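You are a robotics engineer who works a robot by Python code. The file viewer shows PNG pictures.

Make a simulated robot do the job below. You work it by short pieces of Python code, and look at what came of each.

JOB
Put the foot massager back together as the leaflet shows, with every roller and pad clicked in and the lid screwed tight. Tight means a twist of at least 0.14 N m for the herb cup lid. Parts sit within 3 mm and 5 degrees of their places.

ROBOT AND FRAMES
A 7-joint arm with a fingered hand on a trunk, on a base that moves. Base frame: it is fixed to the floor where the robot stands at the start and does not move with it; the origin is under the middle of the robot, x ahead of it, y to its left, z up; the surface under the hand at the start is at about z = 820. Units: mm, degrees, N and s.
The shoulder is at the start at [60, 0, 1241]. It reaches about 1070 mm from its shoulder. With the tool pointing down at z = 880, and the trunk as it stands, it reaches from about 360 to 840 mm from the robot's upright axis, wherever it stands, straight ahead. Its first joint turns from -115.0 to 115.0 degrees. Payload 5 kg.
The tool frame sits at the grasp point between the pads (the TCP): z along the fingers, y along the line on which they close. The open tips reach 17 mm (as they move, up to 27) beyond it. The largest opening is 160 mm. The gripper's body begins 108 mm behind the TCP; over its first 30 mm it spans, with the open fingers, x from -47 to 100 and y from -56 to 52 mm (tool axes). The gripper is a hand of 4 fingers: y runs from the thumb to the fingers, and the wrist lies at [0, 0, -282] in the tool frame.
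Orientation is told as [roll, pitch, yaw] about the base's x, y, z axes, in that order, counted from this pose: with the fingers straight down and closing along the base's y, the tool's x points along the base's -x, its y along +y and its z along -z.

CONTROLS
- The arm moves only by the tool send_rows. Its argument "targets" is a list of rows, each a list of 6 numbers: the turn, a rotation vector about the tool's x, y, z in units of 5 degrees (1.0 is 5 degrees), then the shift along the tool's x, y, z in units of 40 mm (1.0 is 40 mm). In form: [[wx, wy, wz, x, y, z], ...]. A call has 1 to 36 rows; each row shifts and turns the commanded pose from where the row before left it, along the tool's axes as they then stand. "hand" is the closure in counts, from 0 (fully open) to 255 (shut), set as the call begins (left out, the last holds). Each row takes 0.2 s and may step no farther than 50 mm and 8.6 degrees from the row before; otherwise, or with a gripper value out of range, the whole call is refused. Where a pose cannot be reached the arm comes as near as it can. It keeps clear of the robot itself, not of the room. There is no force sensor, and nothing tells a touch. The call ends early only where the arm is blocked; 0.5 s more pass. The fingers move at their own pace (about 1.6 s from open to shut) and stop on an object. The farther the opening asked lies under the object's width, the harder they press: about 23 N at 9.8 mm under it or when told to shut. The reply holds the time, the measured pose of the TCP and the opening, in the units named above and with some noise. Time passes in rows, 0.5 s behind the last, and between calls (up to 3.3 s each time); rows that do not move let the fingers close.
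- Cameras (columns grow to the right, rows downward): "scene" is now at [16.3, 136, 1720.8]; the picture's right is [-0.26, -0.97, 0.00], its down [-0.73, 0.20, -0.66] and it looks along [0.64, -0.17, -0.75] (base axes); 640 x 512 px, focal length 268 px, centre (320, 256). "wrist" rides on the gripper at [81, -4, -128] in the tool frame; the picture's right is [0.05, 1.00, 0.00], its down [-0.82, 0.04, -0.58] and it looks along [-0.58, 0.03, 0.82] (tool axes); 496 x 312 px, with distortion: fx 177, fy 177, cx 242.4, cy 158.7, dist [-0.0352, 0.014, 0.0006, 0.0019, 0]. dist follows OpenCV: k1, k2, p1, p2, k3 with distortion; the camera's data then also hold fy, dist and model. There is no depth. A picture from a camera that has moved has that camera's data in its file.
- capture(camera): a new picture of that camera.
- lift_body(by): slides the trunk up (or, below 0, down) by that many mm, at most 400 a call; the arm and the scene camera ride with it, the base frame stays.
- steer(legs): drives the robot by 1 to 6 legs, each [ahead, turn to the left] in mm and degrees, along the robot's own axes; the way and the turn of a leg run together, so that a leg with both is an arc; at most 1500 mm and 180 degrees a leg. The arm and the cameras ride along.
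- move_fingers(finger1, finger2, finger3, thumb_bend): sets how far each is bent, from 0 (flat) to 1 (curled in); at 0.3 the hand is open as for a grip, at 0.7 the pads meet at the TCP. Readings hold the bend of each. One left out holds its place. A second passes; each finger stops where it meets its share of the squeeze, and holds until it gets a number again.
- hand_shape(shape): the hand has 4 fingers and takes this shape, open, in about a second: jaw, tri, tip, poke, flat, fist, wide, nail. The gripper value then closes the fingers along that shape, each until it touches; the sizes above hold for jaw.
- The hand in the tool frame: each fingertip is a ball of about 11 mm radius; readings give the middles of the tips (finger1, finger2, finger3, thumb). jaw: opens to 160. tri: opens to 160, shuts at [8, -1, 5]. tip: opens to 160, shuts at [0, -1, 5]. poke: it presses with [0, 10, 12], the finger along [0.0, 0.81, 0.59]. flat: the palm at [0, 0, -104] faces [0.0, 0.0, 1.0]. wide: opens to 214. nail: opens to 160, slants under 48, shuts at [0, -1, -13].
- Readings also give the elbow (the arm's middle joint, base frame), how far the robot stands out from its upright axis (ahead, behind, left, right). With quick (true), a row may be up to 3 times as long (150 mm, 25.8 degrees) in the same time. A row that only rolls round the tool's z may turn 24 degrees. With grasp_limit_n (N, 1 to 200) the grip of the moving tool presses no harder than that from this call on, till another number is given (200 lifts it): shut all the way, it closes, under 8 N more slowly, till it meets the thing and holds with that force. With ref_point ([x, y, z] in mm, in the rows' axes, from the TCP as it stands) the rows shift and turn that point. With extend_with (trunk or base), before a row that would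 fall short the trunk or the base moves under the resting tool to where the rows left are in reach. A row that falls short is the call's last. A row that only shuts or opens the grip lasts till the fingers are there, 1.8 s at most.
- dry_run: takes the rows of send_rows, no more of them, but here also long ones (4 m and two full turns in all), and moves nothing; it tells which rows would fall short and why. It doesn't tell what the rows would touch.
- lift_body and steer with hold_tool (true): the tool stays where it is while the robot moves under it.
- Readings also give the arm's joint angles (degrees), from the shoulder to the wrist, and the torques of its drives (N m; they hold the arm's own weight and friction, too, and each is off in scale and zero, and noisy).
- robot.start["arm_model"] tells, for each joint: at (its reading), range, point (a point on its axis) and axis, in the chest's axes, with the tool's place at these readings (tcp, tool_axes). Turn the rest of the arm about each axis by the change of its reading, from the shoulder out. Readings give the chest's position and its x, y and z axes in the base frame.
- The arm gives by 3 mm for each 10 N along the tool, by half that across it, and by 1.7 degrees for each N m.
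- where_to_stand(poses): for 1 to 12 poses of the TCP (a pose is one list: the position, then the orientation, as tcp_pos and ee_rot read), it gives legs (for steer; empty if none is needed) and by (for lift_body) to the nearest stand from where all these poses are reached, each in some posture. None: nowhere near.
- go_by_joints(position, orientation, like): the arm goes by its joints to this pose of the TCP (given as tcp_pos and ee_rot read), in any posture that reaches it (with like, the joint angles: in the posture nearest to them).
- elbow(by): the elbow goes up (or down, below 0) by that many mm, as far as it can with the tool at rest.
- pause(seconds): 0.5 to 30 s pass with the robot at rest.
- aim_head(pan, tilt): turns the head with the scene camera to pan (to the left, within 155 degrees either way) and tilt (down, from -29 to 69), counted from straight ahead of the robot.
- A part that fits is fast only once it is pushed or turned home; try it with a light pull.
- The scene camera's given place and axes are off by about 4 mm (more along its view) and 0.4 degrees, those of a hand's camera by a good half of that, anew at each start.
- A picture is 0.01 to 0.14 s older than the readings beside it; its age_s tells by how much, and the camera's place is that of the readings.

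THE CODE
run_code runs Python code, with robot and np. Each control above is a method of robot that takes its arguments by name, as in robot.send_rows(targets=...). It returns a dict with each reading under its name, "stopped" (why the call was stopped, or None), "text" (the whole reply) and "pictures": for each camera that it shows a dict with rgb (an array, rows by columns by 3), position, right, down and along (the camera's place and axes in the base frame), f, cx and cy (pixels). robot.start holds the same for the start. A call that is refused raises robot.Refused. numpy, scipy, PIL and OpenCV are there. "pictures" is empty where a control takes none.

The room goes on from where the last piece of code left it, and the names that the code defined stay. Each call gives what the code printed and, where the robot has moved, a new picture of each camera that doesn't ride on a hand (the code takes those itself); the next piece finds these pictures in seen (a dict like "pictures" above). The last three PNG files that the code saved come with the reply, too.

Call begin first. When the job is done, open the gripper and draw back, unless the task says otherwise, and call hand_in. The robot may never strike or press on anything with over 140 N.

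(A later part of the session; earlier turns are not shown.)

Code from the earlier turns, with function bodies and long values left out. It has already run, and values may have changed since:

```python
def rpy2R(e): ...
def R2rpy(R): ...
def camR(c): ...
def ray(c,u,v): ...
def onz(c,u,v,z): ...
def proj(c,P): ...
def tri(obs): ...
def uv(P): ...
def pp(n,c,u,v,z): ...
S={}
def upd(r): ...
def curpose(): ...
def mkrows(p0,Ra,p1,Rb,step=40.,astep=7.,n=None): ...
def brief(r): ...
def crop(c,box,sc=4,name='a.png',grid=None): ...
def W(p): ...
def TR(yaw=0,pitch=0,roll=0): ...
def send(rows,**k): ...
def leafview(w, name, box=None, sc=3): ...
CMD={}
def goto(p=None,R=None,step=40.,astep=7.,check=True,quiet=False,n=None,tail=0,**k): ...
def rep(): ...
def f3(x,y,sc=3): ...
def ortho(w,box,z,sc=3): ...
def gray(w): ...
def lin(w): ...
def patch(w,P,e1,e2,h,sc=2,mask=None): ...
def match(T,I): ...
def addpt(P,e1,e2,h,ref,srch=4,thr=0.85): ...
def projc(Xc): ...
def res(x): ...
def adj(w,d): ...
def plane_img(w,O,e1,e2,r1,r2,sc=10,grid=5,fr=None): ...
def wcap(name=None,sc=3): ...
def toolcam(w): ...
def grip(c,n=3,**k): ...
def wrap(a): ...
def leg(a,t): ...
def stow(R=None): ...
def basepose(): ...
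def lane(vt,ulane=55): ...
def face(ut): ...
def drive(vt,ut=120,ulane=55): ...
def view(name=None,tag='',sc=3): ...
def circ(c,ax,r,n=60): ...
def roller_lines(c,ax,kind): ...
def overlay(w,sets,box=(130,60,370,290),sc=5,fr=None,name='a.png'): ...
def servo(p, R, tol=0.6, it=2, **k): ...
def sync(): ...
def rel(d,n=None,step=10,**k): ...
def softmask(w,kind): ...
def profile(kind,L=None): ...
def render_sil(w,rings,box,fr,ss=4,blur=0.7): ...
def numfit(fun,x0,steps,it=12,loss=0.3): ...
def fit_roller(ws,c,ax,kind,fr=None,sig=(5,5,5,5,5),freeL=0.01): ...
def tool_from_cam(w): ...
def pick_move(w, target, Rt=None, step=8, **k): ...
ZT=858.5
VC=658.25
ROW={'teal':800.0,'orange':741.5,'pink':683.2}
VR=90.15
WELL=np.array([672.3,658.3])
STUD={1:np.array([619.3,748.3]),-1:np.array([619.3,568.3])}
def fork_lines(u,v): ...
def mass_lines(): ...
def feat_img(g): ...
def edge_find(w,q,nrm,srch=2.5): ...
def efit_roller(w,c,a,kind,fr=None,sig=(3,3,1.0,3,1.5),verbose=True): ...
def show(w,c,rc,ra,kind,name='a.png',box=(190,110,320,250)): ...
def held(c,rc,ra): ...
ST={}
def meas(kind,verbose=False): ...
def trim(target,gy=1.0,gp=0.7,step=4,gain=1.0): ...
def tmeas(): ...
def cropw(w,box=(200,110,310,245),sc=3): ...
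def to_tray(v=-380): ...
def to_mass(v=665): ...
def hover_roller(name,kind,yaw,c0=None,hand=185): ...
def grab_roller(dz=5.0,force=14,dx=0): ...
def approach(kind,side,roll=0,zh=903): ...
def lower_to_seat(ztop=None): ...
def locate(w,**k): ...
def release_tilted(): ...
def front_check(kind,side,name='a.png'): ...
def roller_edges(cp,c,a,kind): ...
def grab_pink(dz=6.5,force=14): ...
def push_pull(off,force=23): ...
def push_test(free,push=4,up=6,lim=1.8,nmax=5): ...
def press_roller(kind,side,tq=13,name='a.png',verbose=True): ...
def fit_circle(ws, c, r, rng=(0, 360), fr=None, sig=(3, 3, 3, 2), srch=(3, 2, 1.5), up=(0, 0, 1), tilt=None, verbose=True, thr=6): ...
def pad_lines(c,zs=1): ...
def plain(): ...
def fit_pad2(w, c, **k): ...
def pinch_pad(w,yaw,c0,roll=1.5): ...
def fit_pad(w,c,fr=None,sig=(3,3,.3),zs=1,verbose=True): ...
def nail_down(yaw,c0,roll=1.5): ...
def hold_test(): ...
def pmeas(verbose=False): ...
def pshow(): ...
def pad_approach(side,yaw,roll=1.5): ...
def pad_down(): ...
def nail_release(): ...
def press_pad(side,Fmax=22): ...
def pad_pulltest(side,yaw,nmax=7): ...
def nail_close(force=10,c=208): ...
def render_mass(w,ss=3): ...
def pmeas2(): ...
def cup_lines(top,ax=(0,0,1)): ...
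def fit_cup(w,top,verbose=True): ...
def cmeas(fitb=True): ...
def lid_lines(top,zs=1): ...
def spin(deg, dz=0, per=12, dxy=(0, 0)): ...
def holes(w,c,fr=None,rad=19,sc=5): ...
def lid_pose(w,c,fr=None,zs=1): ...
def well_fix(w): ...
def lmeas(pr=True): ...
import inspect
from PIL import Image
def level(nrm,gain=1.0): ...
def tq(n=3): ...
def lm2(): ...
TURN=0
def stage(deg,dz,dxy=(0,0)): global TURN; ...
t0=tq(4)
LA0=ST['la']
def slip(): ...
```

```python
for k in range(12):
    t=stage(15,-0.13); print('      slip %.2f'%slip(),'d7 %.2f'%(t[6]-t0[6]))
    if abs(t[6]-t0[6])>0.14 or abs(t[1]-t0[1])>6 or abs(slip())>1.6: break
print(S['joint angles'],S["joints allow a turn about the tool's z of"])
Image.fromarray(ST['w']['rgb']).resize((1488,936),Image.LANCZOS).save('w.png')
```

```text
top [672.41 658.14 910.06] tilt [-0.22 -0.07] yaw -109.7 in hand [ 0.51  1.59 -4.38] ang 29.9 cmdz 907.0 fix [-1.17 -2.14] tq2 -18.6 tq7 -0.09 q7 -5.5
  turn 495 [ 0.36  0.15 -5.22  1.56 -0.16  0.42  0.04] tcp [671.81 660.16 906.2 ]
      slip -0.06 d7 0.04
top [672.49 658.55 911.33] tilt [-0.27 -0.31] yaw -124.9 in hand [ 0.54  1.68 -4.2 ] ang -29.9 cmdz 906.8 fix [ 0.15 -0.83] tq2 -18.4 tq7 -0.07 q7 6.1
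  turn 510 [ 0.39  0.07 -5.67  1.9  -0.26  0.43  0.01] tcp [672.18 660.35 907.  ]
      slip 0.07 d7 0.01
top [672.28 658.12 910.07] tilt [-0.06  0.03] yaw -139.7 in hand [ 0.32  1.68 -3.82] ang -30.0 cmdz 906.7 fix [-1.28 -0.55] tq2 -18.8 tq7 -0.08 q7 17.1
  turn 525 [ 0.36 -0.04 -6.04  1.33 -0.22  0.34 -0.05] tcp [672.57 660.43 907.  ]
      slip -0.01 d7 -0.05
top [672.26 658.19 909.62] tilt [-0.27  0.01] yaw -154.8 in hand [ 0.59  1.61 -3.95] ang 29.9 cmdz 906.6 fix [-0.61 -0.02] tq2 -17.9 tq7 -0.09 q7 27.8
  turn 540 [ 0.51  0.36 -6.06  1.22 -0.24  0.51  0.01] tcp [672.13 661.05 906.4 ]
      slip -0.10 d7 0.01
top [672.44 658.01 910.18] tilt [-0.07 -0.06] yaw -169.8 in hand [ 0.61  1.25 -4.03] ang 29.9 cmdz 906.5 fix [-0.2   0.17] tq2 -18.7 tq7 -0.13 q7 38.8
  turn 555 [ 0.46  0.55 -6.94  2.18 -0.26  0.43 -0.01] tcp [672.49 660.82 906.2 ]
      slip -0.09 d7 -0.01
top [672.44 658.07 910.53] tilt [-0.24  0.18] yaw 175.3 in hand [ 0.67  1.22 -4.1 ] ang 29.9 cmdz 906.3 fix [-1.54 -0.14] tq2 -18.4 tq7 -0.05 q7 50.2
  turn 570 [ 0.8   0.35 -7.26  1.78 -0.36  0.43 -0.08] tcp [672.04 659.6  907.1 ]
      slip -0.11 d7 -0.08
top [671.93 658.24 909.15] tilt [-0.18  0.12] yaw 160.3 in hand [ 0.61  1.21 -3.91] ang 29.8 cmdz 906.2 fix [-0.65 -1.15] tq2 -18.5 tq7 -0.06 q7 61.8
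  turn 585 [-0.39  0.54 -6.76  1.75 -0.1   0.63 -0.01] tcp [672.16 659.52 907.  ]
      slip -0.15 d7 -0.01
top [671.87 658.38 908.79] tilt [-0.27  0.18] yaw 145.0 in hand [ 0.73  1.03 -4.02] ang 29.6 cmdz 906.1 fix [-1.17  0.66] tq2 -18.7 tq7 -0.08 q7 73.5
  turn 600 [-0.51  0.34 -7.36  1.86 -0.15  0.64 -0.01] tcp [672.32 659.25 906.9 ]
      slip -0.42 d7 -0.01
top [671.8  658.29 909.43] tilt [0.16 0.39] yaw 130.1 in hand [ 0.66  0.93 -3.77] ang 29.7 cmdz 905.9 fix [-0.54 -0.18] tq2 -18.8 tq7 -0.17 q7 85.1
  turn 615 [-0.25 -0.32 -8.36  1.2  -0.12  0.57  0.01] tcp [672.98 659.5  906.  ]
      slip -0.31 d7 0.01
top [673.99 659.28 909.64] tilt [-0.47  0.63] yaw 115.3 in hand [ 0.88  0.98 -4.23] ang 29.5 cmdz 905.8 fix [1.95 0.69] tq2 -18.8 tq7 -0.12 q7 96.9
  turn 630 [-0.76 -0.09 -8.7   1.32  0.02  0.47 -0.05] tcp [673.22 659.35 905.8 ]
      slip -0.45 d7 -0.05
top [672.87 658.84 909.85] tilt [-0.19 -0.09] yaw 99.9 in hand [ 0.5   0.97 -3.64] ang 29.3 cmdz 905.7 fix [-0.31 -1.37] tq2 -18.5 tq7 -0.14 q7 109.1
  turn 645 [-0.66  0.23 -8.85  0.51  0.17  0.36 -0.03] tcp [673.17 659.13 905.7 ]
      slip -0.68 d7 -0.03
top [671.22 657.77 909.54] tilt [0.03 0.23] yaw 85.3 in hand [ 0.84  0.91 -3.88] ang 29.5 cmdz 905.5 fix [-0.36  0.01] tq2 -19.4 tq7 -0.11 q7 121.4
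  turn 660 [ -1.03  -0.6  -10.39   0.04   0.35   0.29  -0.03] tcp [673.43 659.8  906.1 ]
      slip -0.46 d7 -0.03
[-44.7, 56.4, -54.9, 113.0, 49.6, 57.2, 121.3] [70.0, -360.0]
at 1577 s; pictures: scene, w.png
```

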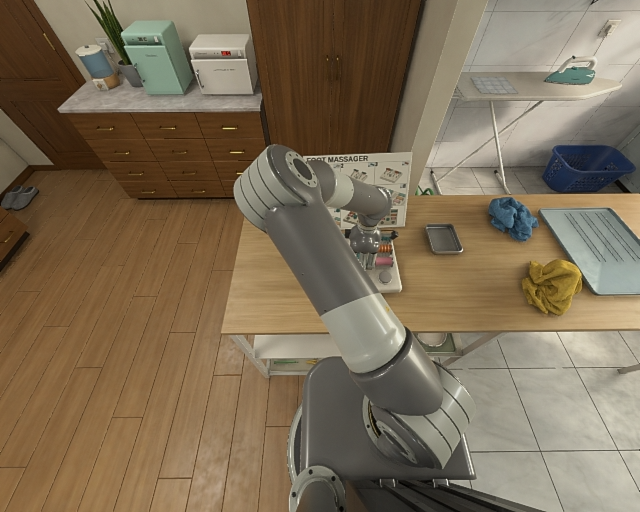

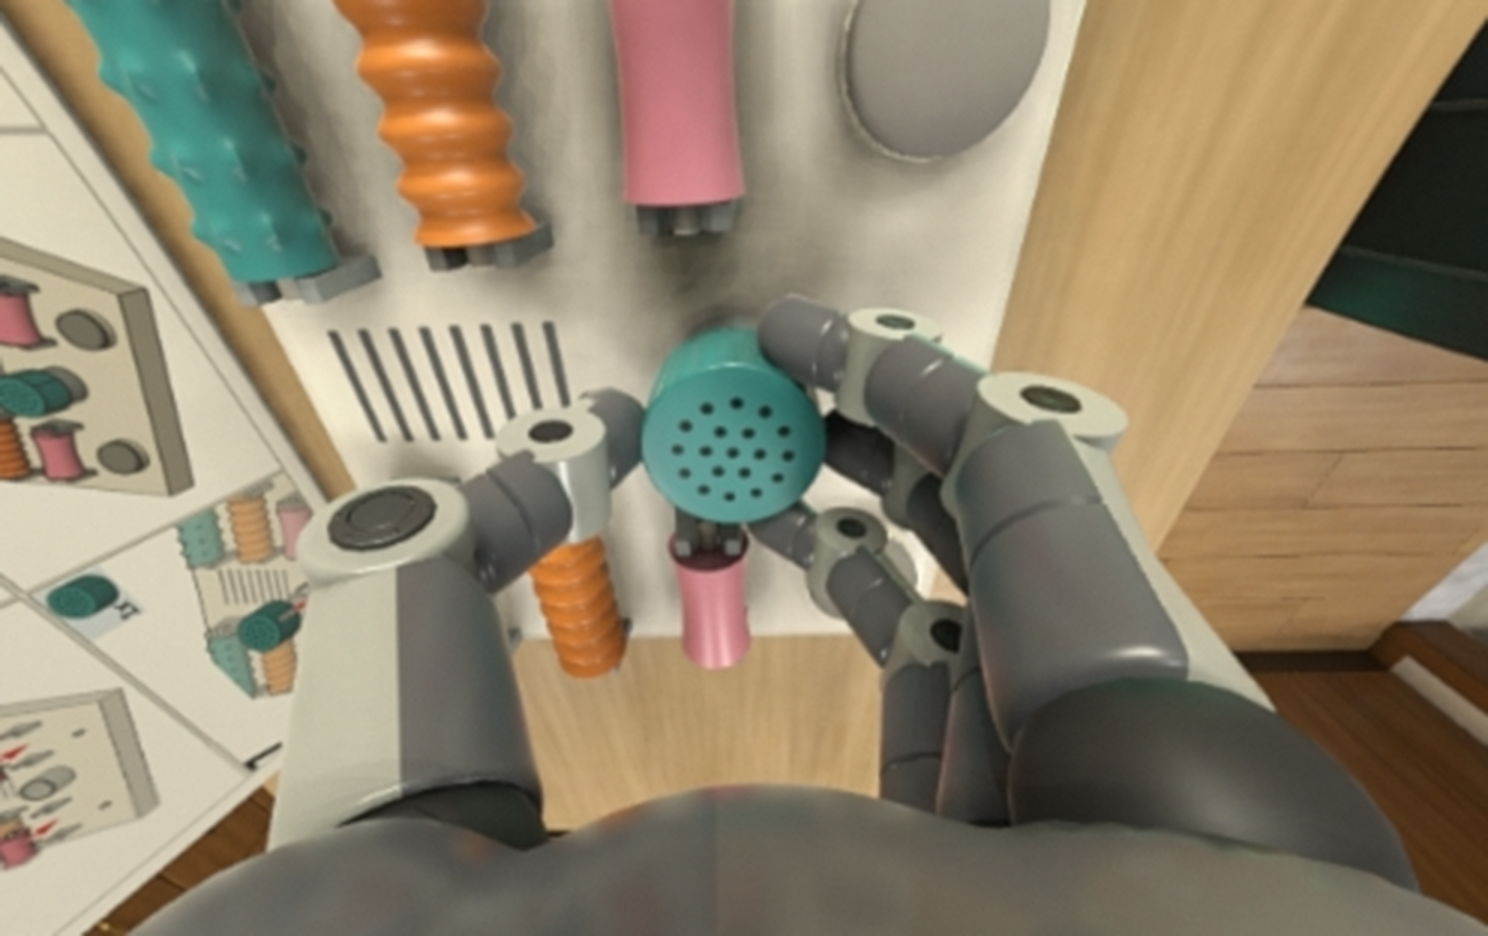

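```python
def regrip(ztop,F=12):
    global t0,LA0
    grip(155,n=5); lm2(); print('open',S['finger_gap'])
    assert S['finger_gap']>58
    rel([0,0,30],step=8); ST['rc']=np.array([0,0,0.])
    yaw=np.degrees(np.arctan2(*uv(-CMD['R'][:,0])[[1,0]])); back=(55-yaw)%360
    print('unwind',back)
    spin(-back/2,per=12); spin(-back/2,per=12)
    goto([*WELL,ztop+24],TR(55),check=True,quiet=True)
    ST['rc']=CMD['R'].T@(W([*WELL,ztop])-CMD['p']); lm2()
    dz=ST['rc'][2]+3.5; assert 20<dz<31 and np.abs(ST['rc'][:2]).max()<3
    rel([0,0,-dz],step=5); ST['rc']=ST['rc']-np.array([0,0,dz]); lm2()
    grip(255,n=6,grasp_limit_n=F); print(S['finger_gap'],S['fingertips'],S['bend']); lm2(); lm2()
    t0=tq(4); print(t0); LA0=ST['la']
regrip(909.3)
print(S['joint angles'])
Image.fromarray(ST['w']['rgb']).resize((1488,936),Image.LANCZOS).save('w.png')
```

```text
top [672.19 658.27 909.84] tilt [0.04 0.02] yaw 85.1 in hand [ 1.76  1.04 -1.8 ] ang 24.8 cmdz 905.5 fix [-0.26  0.64] tq2 -17.6 tq7 -0.17 q7 121.5
open 63.1
unwind 329.99999999999994
top [672.51 658.37 908.74] tilt [-0.05  0.34] yaw 54.9 in hand [-0.33  0.59 25.48] ang -5.1 cmdz 933.3 fix [0.06 1.24] tq2 -17.6 tq7 -0.1 q7 -134.5
top [673.22 655.58 909.68] tilt [-0.25  0.65] yaw 54.9 in hand [-0.08  0.82 -2.83] ang -5.3 cmdz 904.3 fix [ 1.13 -1.67] tq2 -18.4 tq7 -0.13 q7 -132.0
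35.9 [[30.6, 13.3, 7.6], [0.2, 35.9, 6.7], [-29.6, 18.0, 7.0], [0.7, -37.9, 4.0]] [0.68, 0.57, 0.66, 0.58]
top [671.11 657.99 909.64] tilt [-0.11  0.63] yaw 54.9 in hand [-0.48  0.68 -3.33] ang -5.1 cmdz 904.3 fix [-1.02  0.61] tq2 -19.3 tq7 -0.18 q7 -132.0
top [671.57 657.99 909.68] tilt [-0.31  0.71] yaw 54.9 in hand [-0.43  0.56 -3.09] ang -5.2 cmdz 904.3 fix [-0.56  0.71] tq2 -19.7 tq7 -0.07 q7 -132.1
[ -0.12 -19.02   1.62  -7.3   -0.02  -0.19  -0.12]
[15.7, 40.6, 19.8, 113.3, -34.9, 35.2, -132.1]
at 1601 s; pictures: scene, w.png
```

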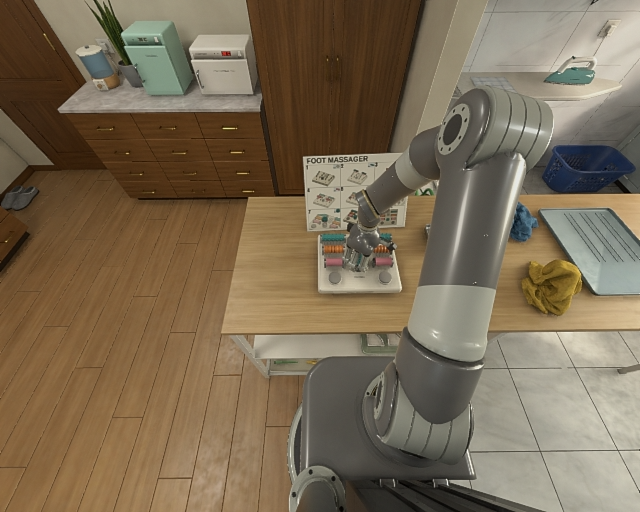

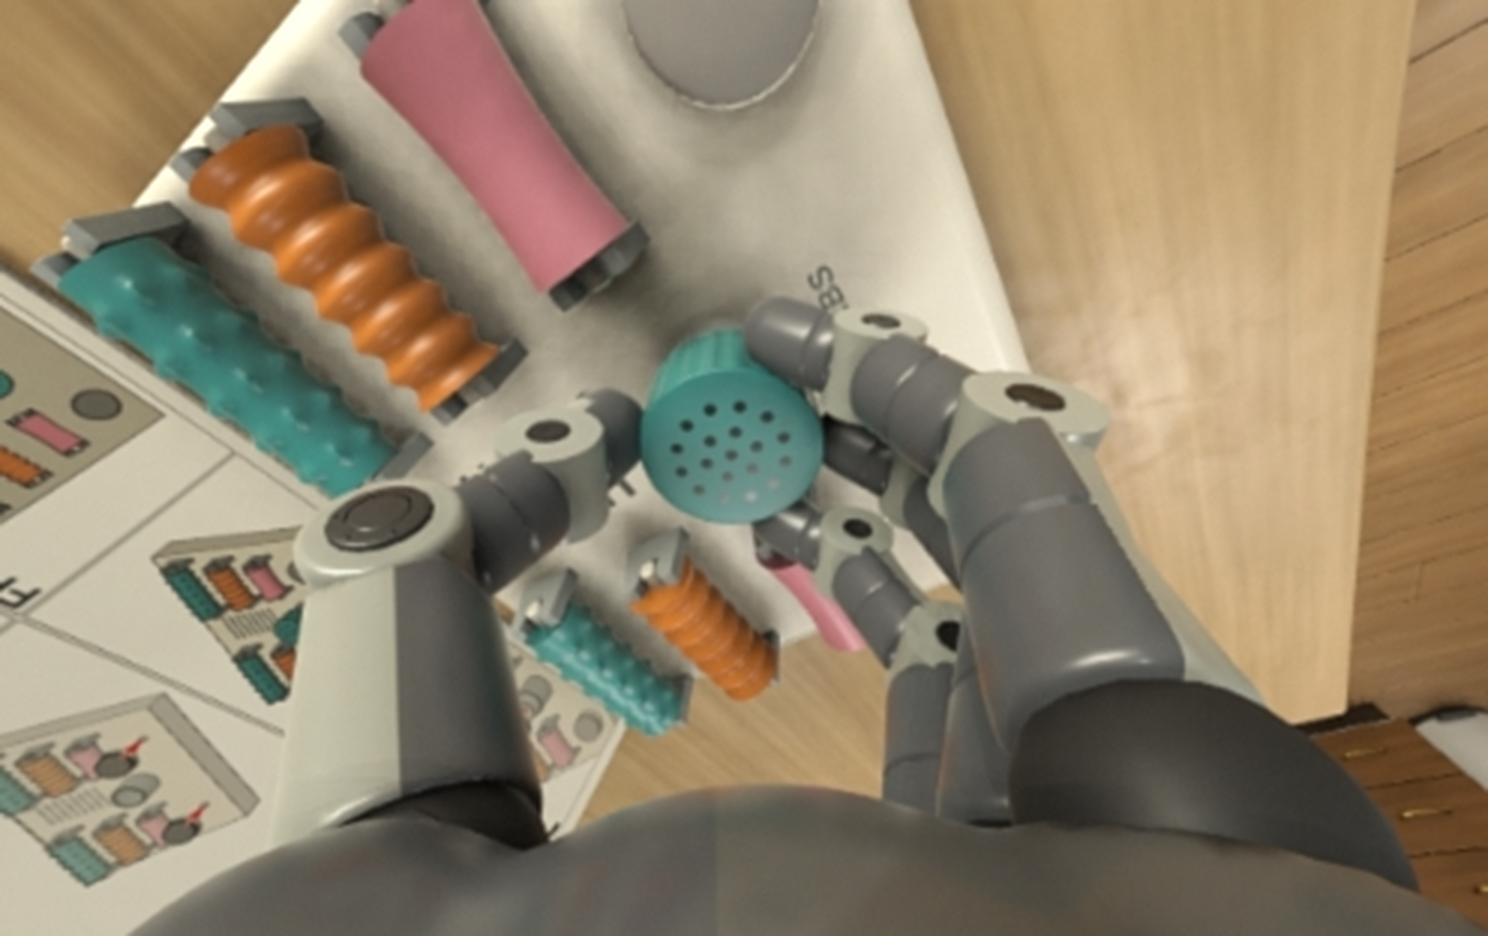

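```python
rel([0,0,-0.5],step=1)
for k in range(11):
    t=stage(15,-0.125); print('      slip %.2f'%slip(),'d7 %.2f'%(t[6]-t0[6]))
    if abs(t[6]-t0[6])>0.14 or abs(t[1]-t0[1])>6 or abs(slip())>1.6: break
print(S['joint angles'],S["joints allow a turn about the tool's z of"])
Image.fromarray(ST['w']['rgb']).resize((1488,936),Image.LANCZOS).save('w.png')
```

```text
top [670.46 658.68 908.23] tilt [-0.31  0.02] yaw 39.8 in hand [-0.61  0.8  -2.95] ang -5.4 cmdz 903.7 fix [-1.58  0.83] tq2 -19.5 tq7 -0.09 q7 -120.1
  turn 675 [ 0.24 -0.27 -0.45 -0.62 -0.   -0.19  0.  ] tcp [670.81 658.2  906.4 ]
      slip -0.12 d7 0.00
top [672.3  658.68 908.71] tilt [0.04 0.25] yaw 25.2 in hand [-0.56  0.95 -3.08] ang -5.3 cmdz 903.6 fix [0.26 0.92] tq2 -18.3 tq7 -0.11 q7 -108.4
  turn 690 [ 1.2   0.26 -1.37  0.76 -0.16  0.19  0.08] tcp [670.84 657.59 906.1 ]
      slip -0.03 d7 0.07
top [671.9  658.97 909.3 ] tilt [ 0.05 -0.01] yaw 10.3 in hand [-0.54  0.73 -3.17] ang -4.3 cmdz 903.4 fix [0.81 1.13] tq2 -18.7 tq7 -0.02 q7 -96.6
  turn 705 [ 0.67  0.37 -1.29  0.65  0.18  0.31  0.18] tcp [670.73 658.08 905.9 ]
      slip 0.97 d7 0.17
[8.0, 39.2, 10.7, 113.4, -22.5, 33.0, -96.6] [350.0, -100.0]
at 1609 s; pictures: scene, w.png
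```

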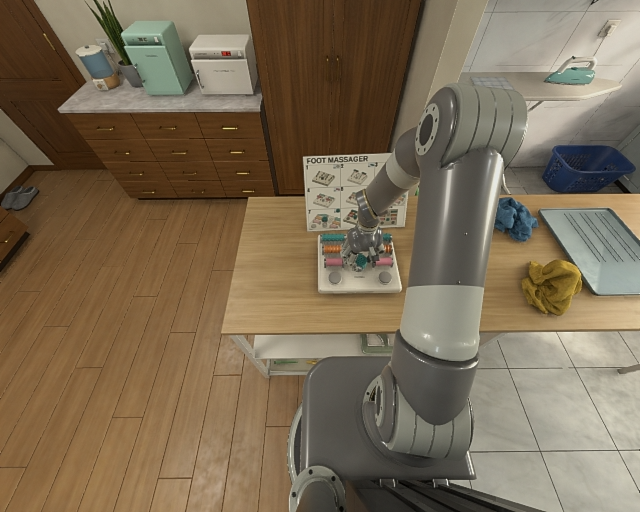

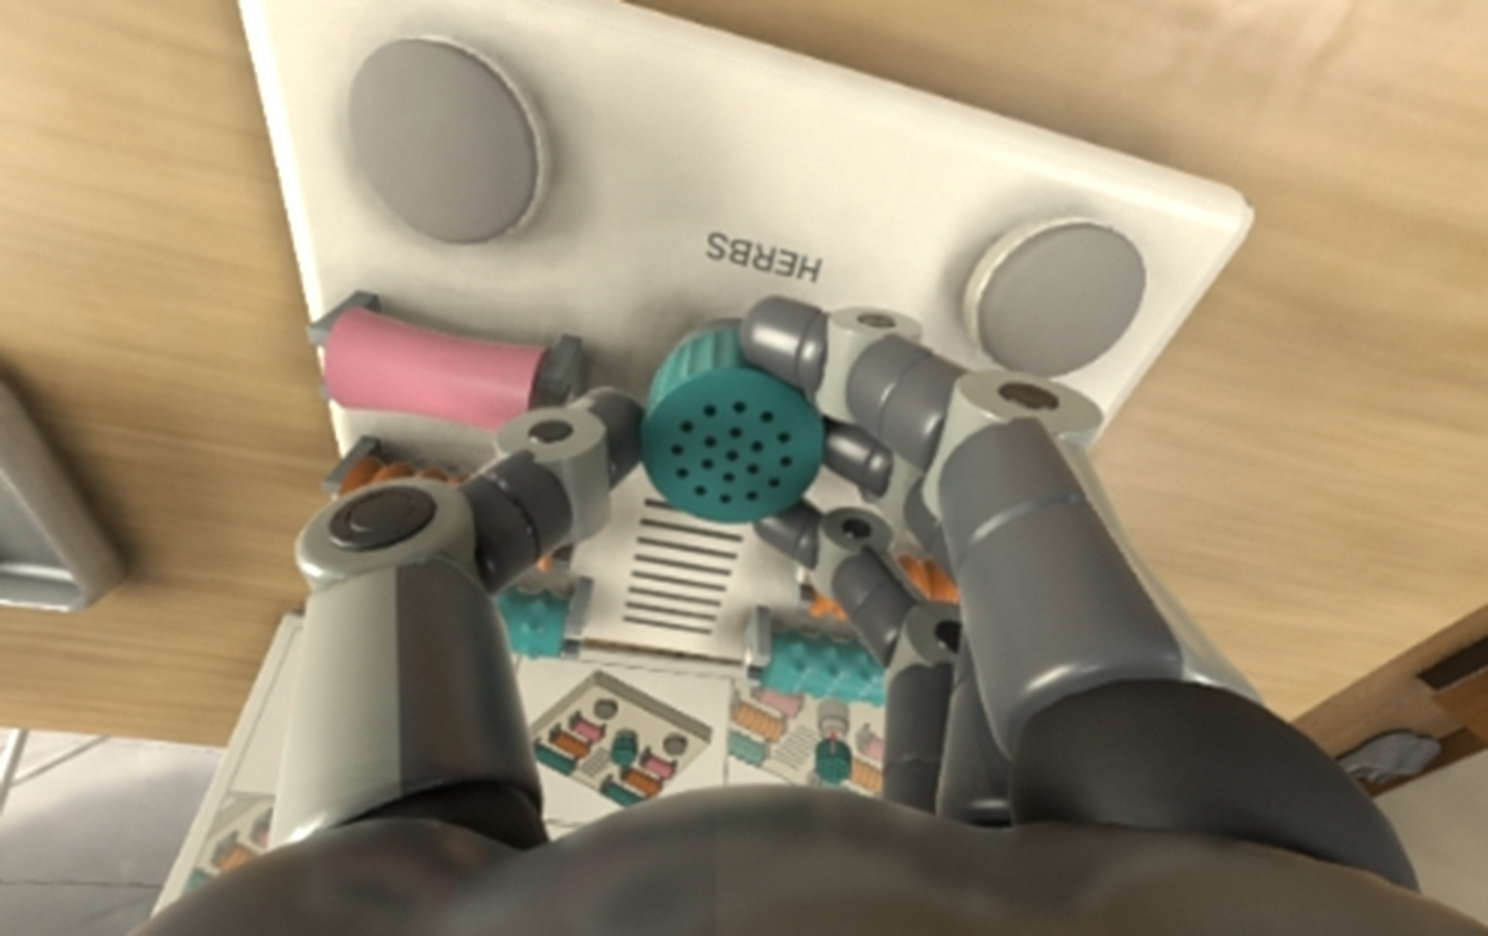

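```python
B7=-0.135
print('now d7 %.3f'%(tq(6)[6]-B7))
for k in range(5):
    spin(4,-0.03,per=2); TURN+=4; t=tq(5); lm2()
    print('   turn',TURN,'d7 %.3f'%(t[6]-B7),'slip %.2f'%slip(),np.round(t-t0,2))
    if t[6]-B7>0.26 or abs(slip())>7: break
Image.fromarray(ST['w']['rgb']).resize((1488,936),Image.LANCZOS).save('w.png')
```

```text
now d7 0.212
top [671.93 659.59 908.31] tilt [0.06 0.12] yaw 6.5 in hand [-0.62  0.85 -3.16] ang -4.0 cmdz 903.4 fix [0.82 1.22] tq2 -18.9 tq7 0.15 q7 -93.6
   turn 709 d7 0.225 slip 1.22 [ 1.71  0.07 -2.72  0.85 -0.11  0.29  0.22]
top [671.87 659.25 909.06] tilt [0.24 0.19] yaw 2.2 in hand [-0.39  0.62 -3.23] ang -5.1 cmdz 903.4 fix [-1.33  0.88] tq2 -19.9 tq7 -0.1 q7 -90.3
   turn 713 d7 0.037 slip 0.12 [ 0.41 -0.41 -1.39 -0.8   0.01 -0.18  0.03]
top [672.54 657.06 908.75] tilt [0.47 0.28] yaw -1.9 in hand [-0.46  0.5  -3.11] ang -5.3 cmdz 903.4 fix [ 0.96 -0.44] tq2 -18.9 tq7 -0.07 q7 -87.1
   turn 717 d7 0.005 slip -0.11 [ 1.02  0.18 -2.27  0.78 -0.12  0.19 -0.01]
top [672.04 658.01 909.53] tilt [0.27 0.29] yaw -5.4 in hand [-0.5   0.75 -3.25] ang -3.1 cmdz 903.3 fix [ 0.53 -0.85] tq2 -20.0 tq7 0.17 q7 -84.3
   turn 721 d7 0.317 slip 2.15 [ 1.45 -0.51 -2.54 -0.7   0.01 -0.05  0.31]
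at 1627 s; pictures: scene, w.png
```

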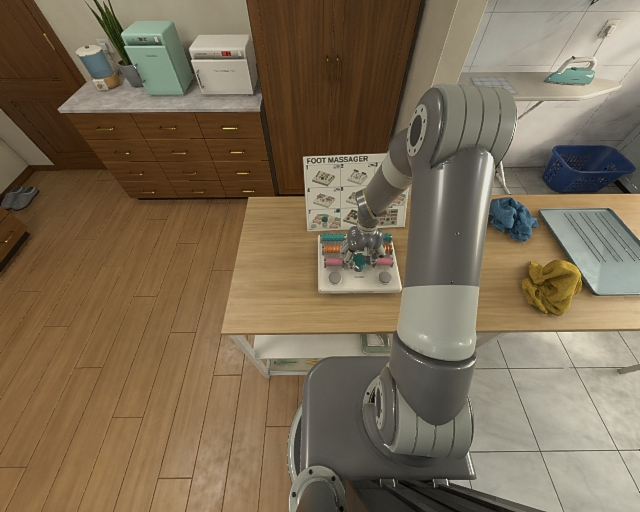

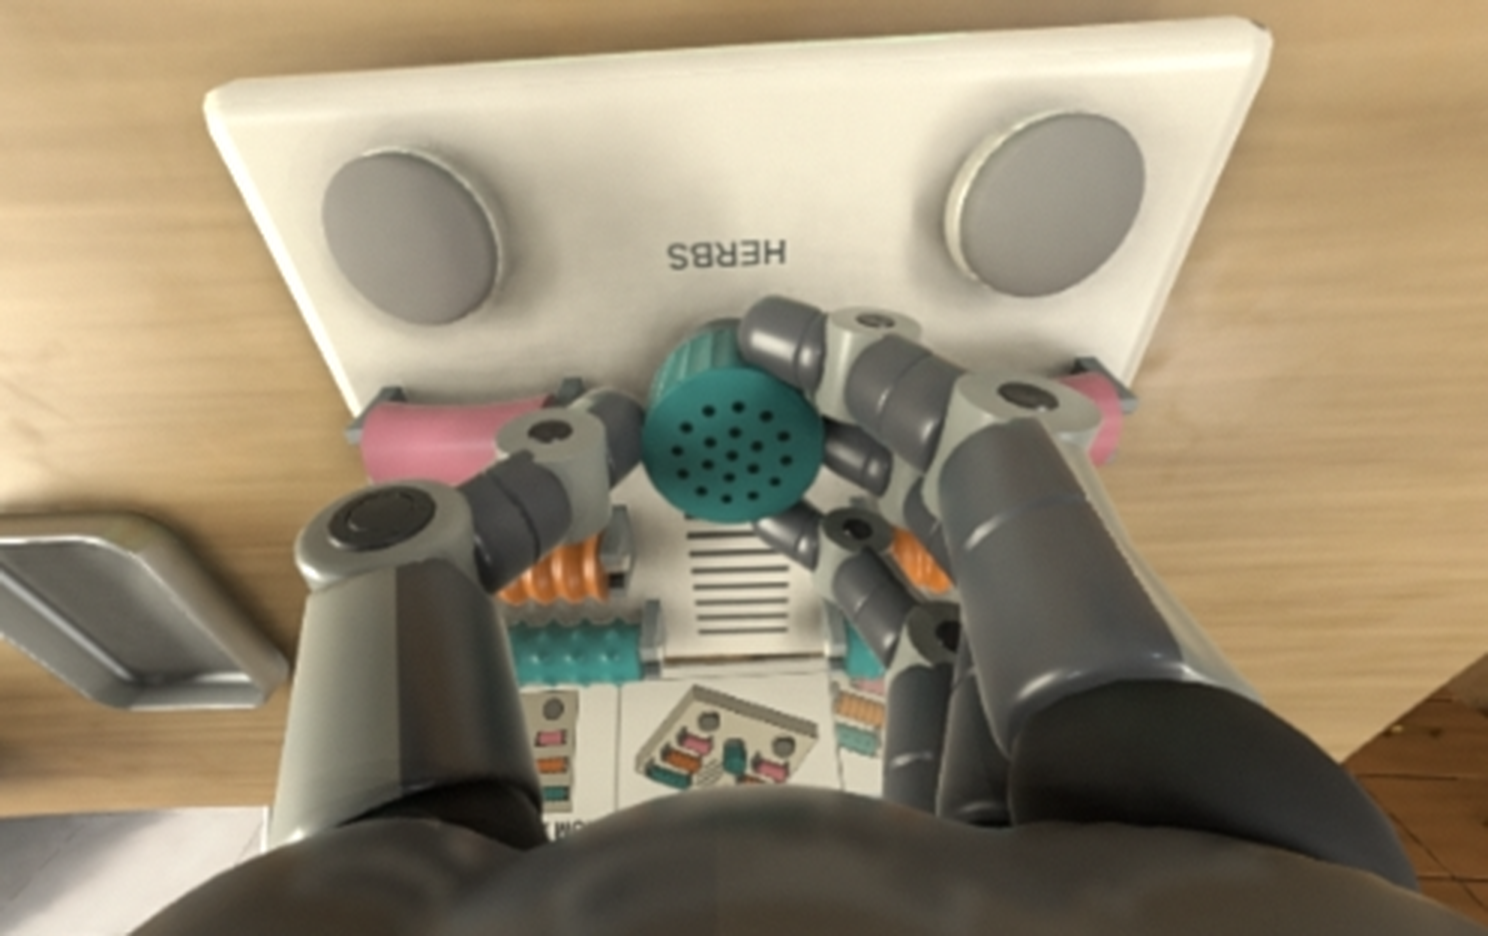

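```python
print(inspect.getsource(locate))
def absang():
    lmeas(False); w=ST['w']
    try:
        c=locate(w); p,R=tool_from_cam(c); yaw=np.degrees(np.arctan2(*uv(-R[:,0])[[1,0]])); fx=c['fix']; top=uv(p+R@ST['rc'])
    except Exception as e:
        print(e); yaw=np.nan; fx=None; top=None
    return yaw,yaw+ST['la'],fx,top
def probe(tag,n=4):
    t=tq(n); yaw,a,fx,top=absang()
    print(tag,'d7 %.3f'%(t[6]-B7),'lag %.2f'%slip(),'yaw %.2f lid %.2f'%(yaw,a),'top',top,'fix',fx,'q7',S['joint angles'][6])
    return t[6]-B7,a
probe('hold'); probe('hold')
```

```text
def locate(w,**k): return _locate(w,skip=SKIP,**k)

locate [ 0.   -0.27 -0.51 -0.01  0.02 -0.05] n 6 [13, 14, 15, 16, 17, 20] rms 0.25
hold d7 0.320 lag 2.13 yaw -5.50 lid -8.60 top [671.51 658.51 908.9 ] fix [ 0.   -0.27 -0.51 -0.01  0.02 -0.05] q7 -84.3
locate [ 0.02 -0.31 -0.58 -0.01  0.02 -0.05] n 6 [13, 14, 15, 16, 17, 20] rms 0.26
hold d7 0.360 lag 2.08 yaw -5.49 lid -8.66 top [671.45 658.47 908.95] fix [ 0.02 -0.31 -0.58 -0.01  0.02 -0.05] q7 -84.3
at 1632 s; pictures: scene
```

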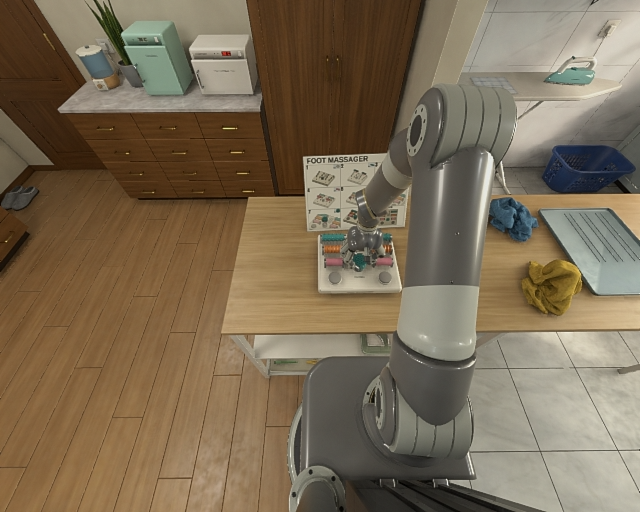

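```python
import io,contextlib
def probe(tag,n=4):
    t=tq(n)
    with contextlib.redirect_stdout(io.StringIO()): yaw,a,fx,top=absang()
    print(tag,'d7 %.3f'%(t[6]-B7),'lag %.2f'%slip(),'yaw %.2f lid %.2f'%(yaw,a),'top',top,'fixyaw %.2f'%fx[5],'q7',S['joint angles'][6])
    return t[6]-B7,a
for d in [-1.3,-1.3,1.3,1.3,0.8]:
    spin(d,0,per=0.7); TURN+=d; probe('%.1f'%TURN)
```

```text
719.7 d7 0.135 lag 1.09 yaw -4.49 lid -8.64 top [670.3  658.59 909.93] fixyaw 0.02 q7 -85.2
718.4 d7 -0.010 lag 0.29 yaw -3.30 lid -8.24 top [670.59 658.07 909.53] fixyaw 0.15 q7 -86.1
719.7 d7 0.148 lag 1.02 yaw -4.17 lid -8.38 top [671.58 658.16 908.73] fixyaw 0.05 q7 -85.1
721.0 d7 0.320 lag 2.05 yaw -5.24 lid -8.43 top [670.96 658.18 909.3 ] fixyaw 0.13 q7 -84.5
721.8 d7 0.390 lag 2.74 yaw -6.02 lid -8.51 top [671.69 658.38 908.66] fixyaw 0.04 q7 -84.1
at 1648 s; pictures: scene
```

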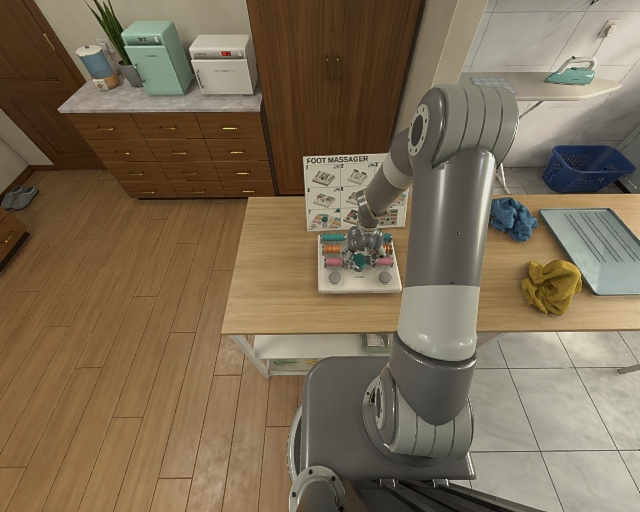

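```python
spin(-3.0,0,per=0.75); probe('relaxed')
ta=tq(3)
rel([0,0,4.5],step=1); probe('pull'); print(np.round(tq(3)-ta,2),ST['rc'])
rel([0,0,-2.5],step=1); probe('back'); print(np.round(tq(3)-ta,2),ST['rc'])
grip(160,n=5); print(S['finger_gap'],S['fingertips']); probe('open')
Image.fromarray(ST['w']['rgb']).resize((1488,936),Image.LANCZOS).save('w.png')
```

```text
relaxed d7 0.015 lag 0.67 yaw -3.66 lid -8.23 top [671.8  658.   908.78] fixyaw 0.26 q7 -87.4
pull d7 0.030 lag 0.54 yaw -3.61 lid -8.31 top [671.79 658.1  908.55] fixyaw 0.14 q7 -87.4
[-0.8  -4.32  1.36 -2.36  0.19  0.1   0.04] [-0.41  0.86 -2.14]
back d7 0.033 lag 0.52 yaw -3.62 lid -8.34 top [671.87 658.17 908.52] fixyaw 0.11 q7 -87.5
[-0.19 -3.1   0.75 -1.74  0.06  0.03  0.05] [-0.47  1.02 -2.34]
60.2 [[30.6, 40.8, 6.1], [0.6, 40.9, 5.8], [-29.8, 40.3, 7.0], [-0.4, -42.8, 4.8]]
open d7 0.060 lag 0.70 yaw -3.71 lid -8.26 top [672.07 658.19 908.05] fixyaw 0.08 q7 -87.5
at 1667 s; pictures: scene, w.png
```

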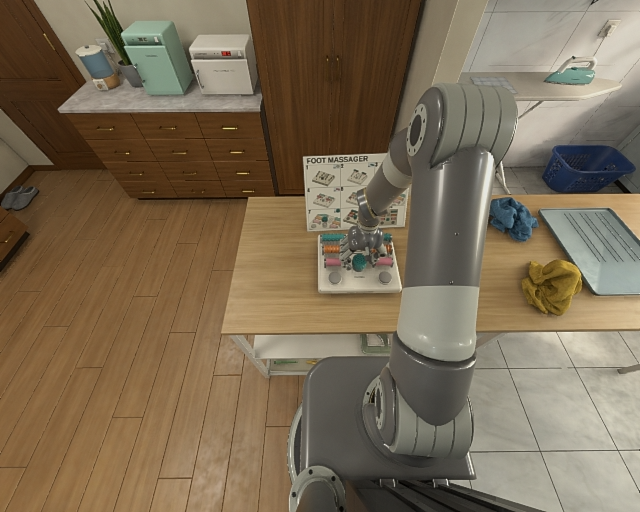

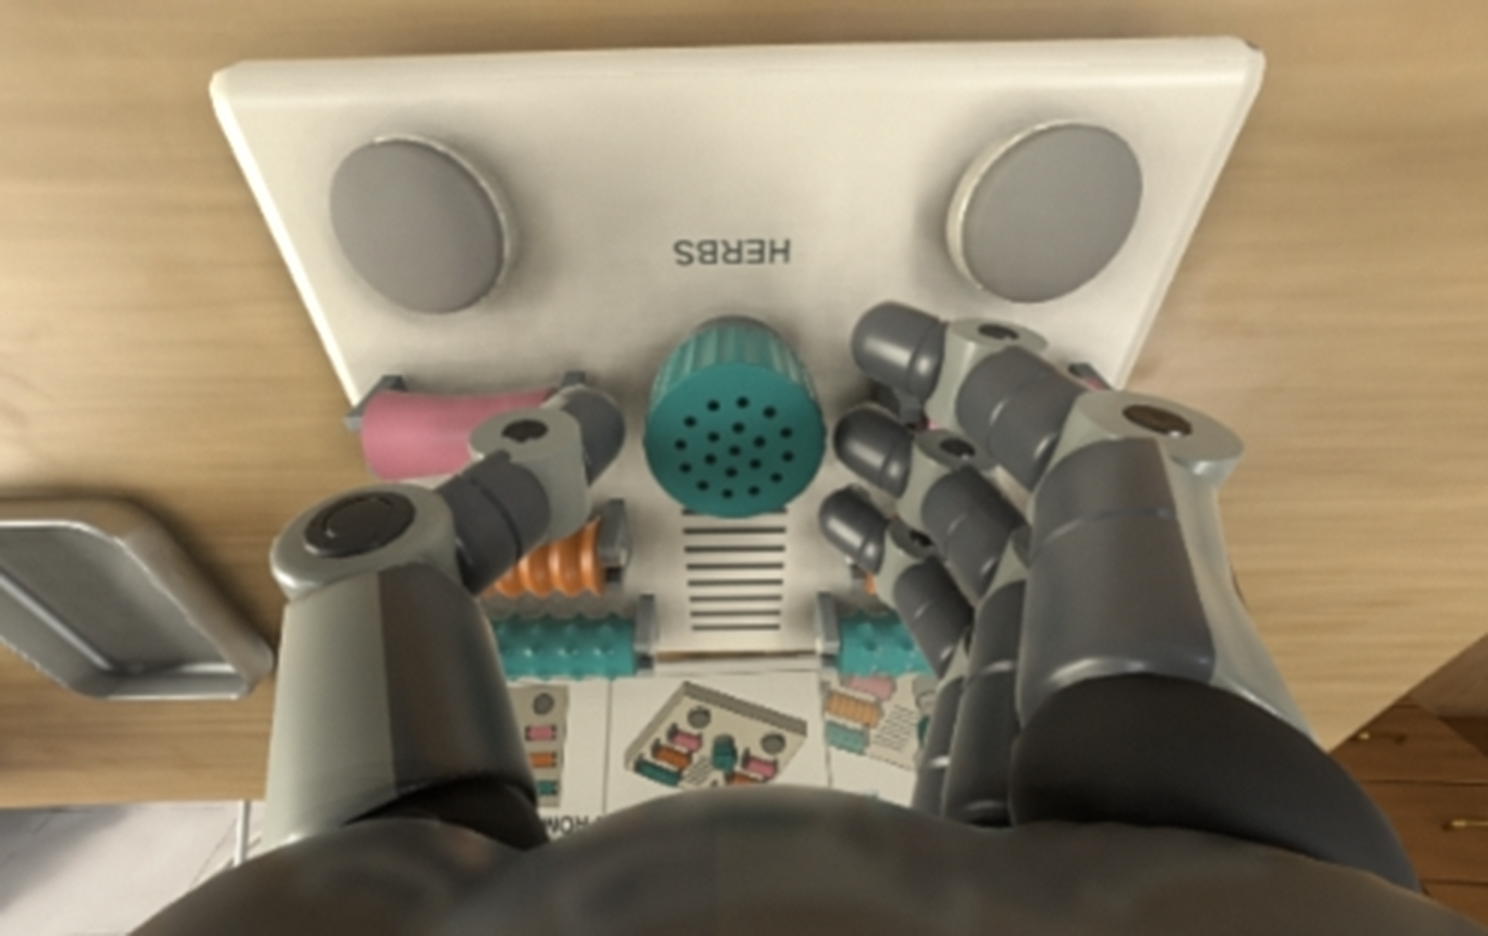

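```python
rel([0,0,60],step=8)
grip(0,n=6)
goto([700,658.3,1010],TR(0))
w=view(None,'final'); c=locate(w); ST['fin']=c
Image.fromarray(w['rgb']).resize((1488,936),Image.LANCZOS).save('w.png')
```

```text
t 1672.6 tcp [ 699.47  658.26 1012.9 ] err [-0.53 -0.04  2.9 ] rerr [ 0.3 -0.1  0. ] gap 159.2 q [7.2, 29.8, 9.7, 107.8, -19.9, 49.9, -97.3] stop None
locate [-0.2   0.12  2.14  0.   -0.08 -0.02] n 6 [12, 13, 14, 15, 16, 17] rms 0.09
at 1673 s; pictures: scene, w.png
```

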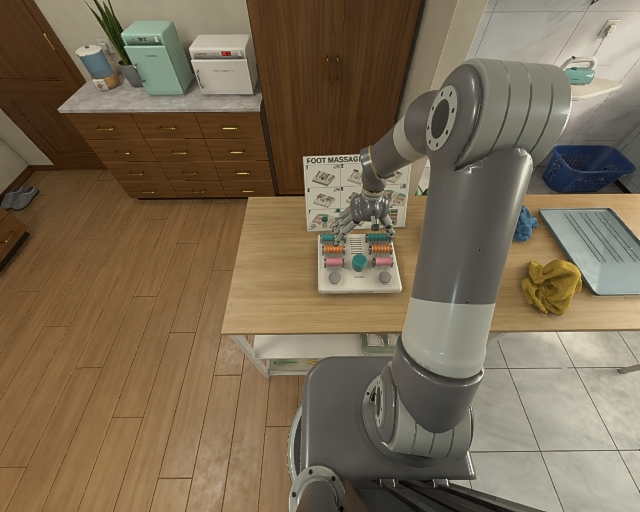

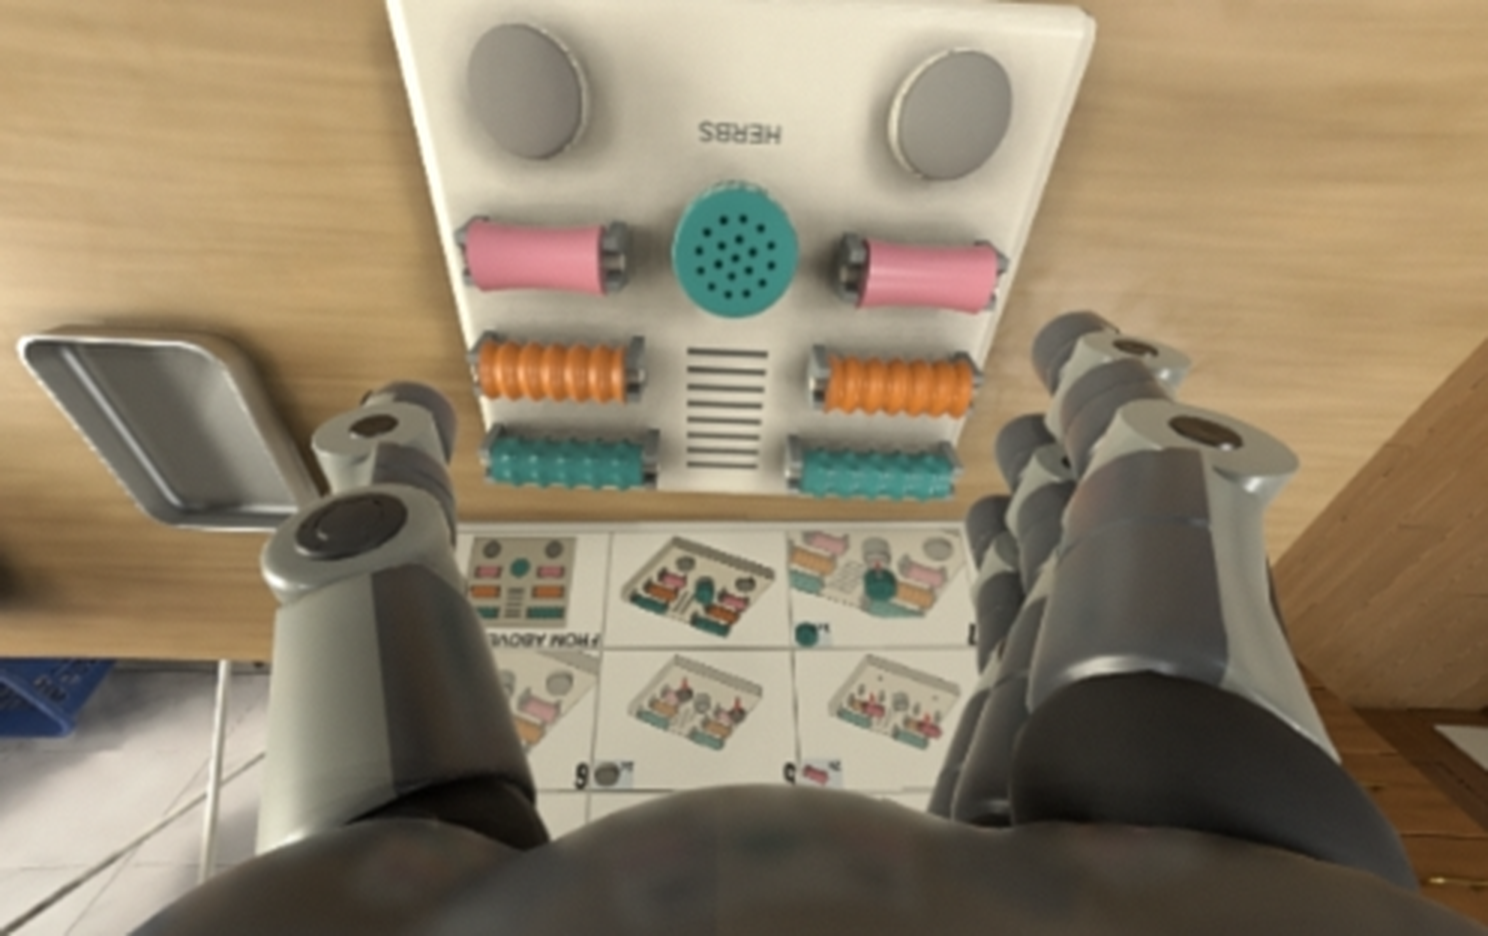

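```python
sets=[(roller_lines([ROW[k],VC+s*VR,876.7],[0,1,0],k),(255,0,0)) for k in ROW for s in (1,-1)]
sets+=[(lid_lines([*WELL,908.7]),(255,255,0))]
print(STUD)
sets+=[(pad_lines([619.3,v,ZT]),(0,0,255)) for v in (748.3,568.3)]
overlay(ST['fin'],sets,box=(130,135,380,311),sc=6,name='a.png')
goto([620,658.3,960],TR(0,-10))
w=view(None,'final2'); c=locate(w) or w
overlay(c,sets,box=(90,90,410,290),sc=5,name='b.png')
Image.fromarray(w['rgb'][::-1,::-1]).crop((90,30,410,290)).resize((1600,1300),Image.LANCZOS).save('c.png')
```

```text
{1: array([619.3, 748.3]), -1: array([619.3, 568.3])}
t 1674.1 tcp [621.69 658.56 964.  ] err [1.69 0.26 4.  ] rerr [ 0.2  -0.3  -0.06] gap 159.2 q [5.8, 23.4, 7.4, 131.7, -15.4, 17.5, -83.5] stop None
locate [ 0.88 -0.22  0.3  -0.   -0.06 -0.  ] n 4 [14, 15, 16, 17] rms 0.08
at 1675 s; pictures: scene, a.png, b.png, c.png
```

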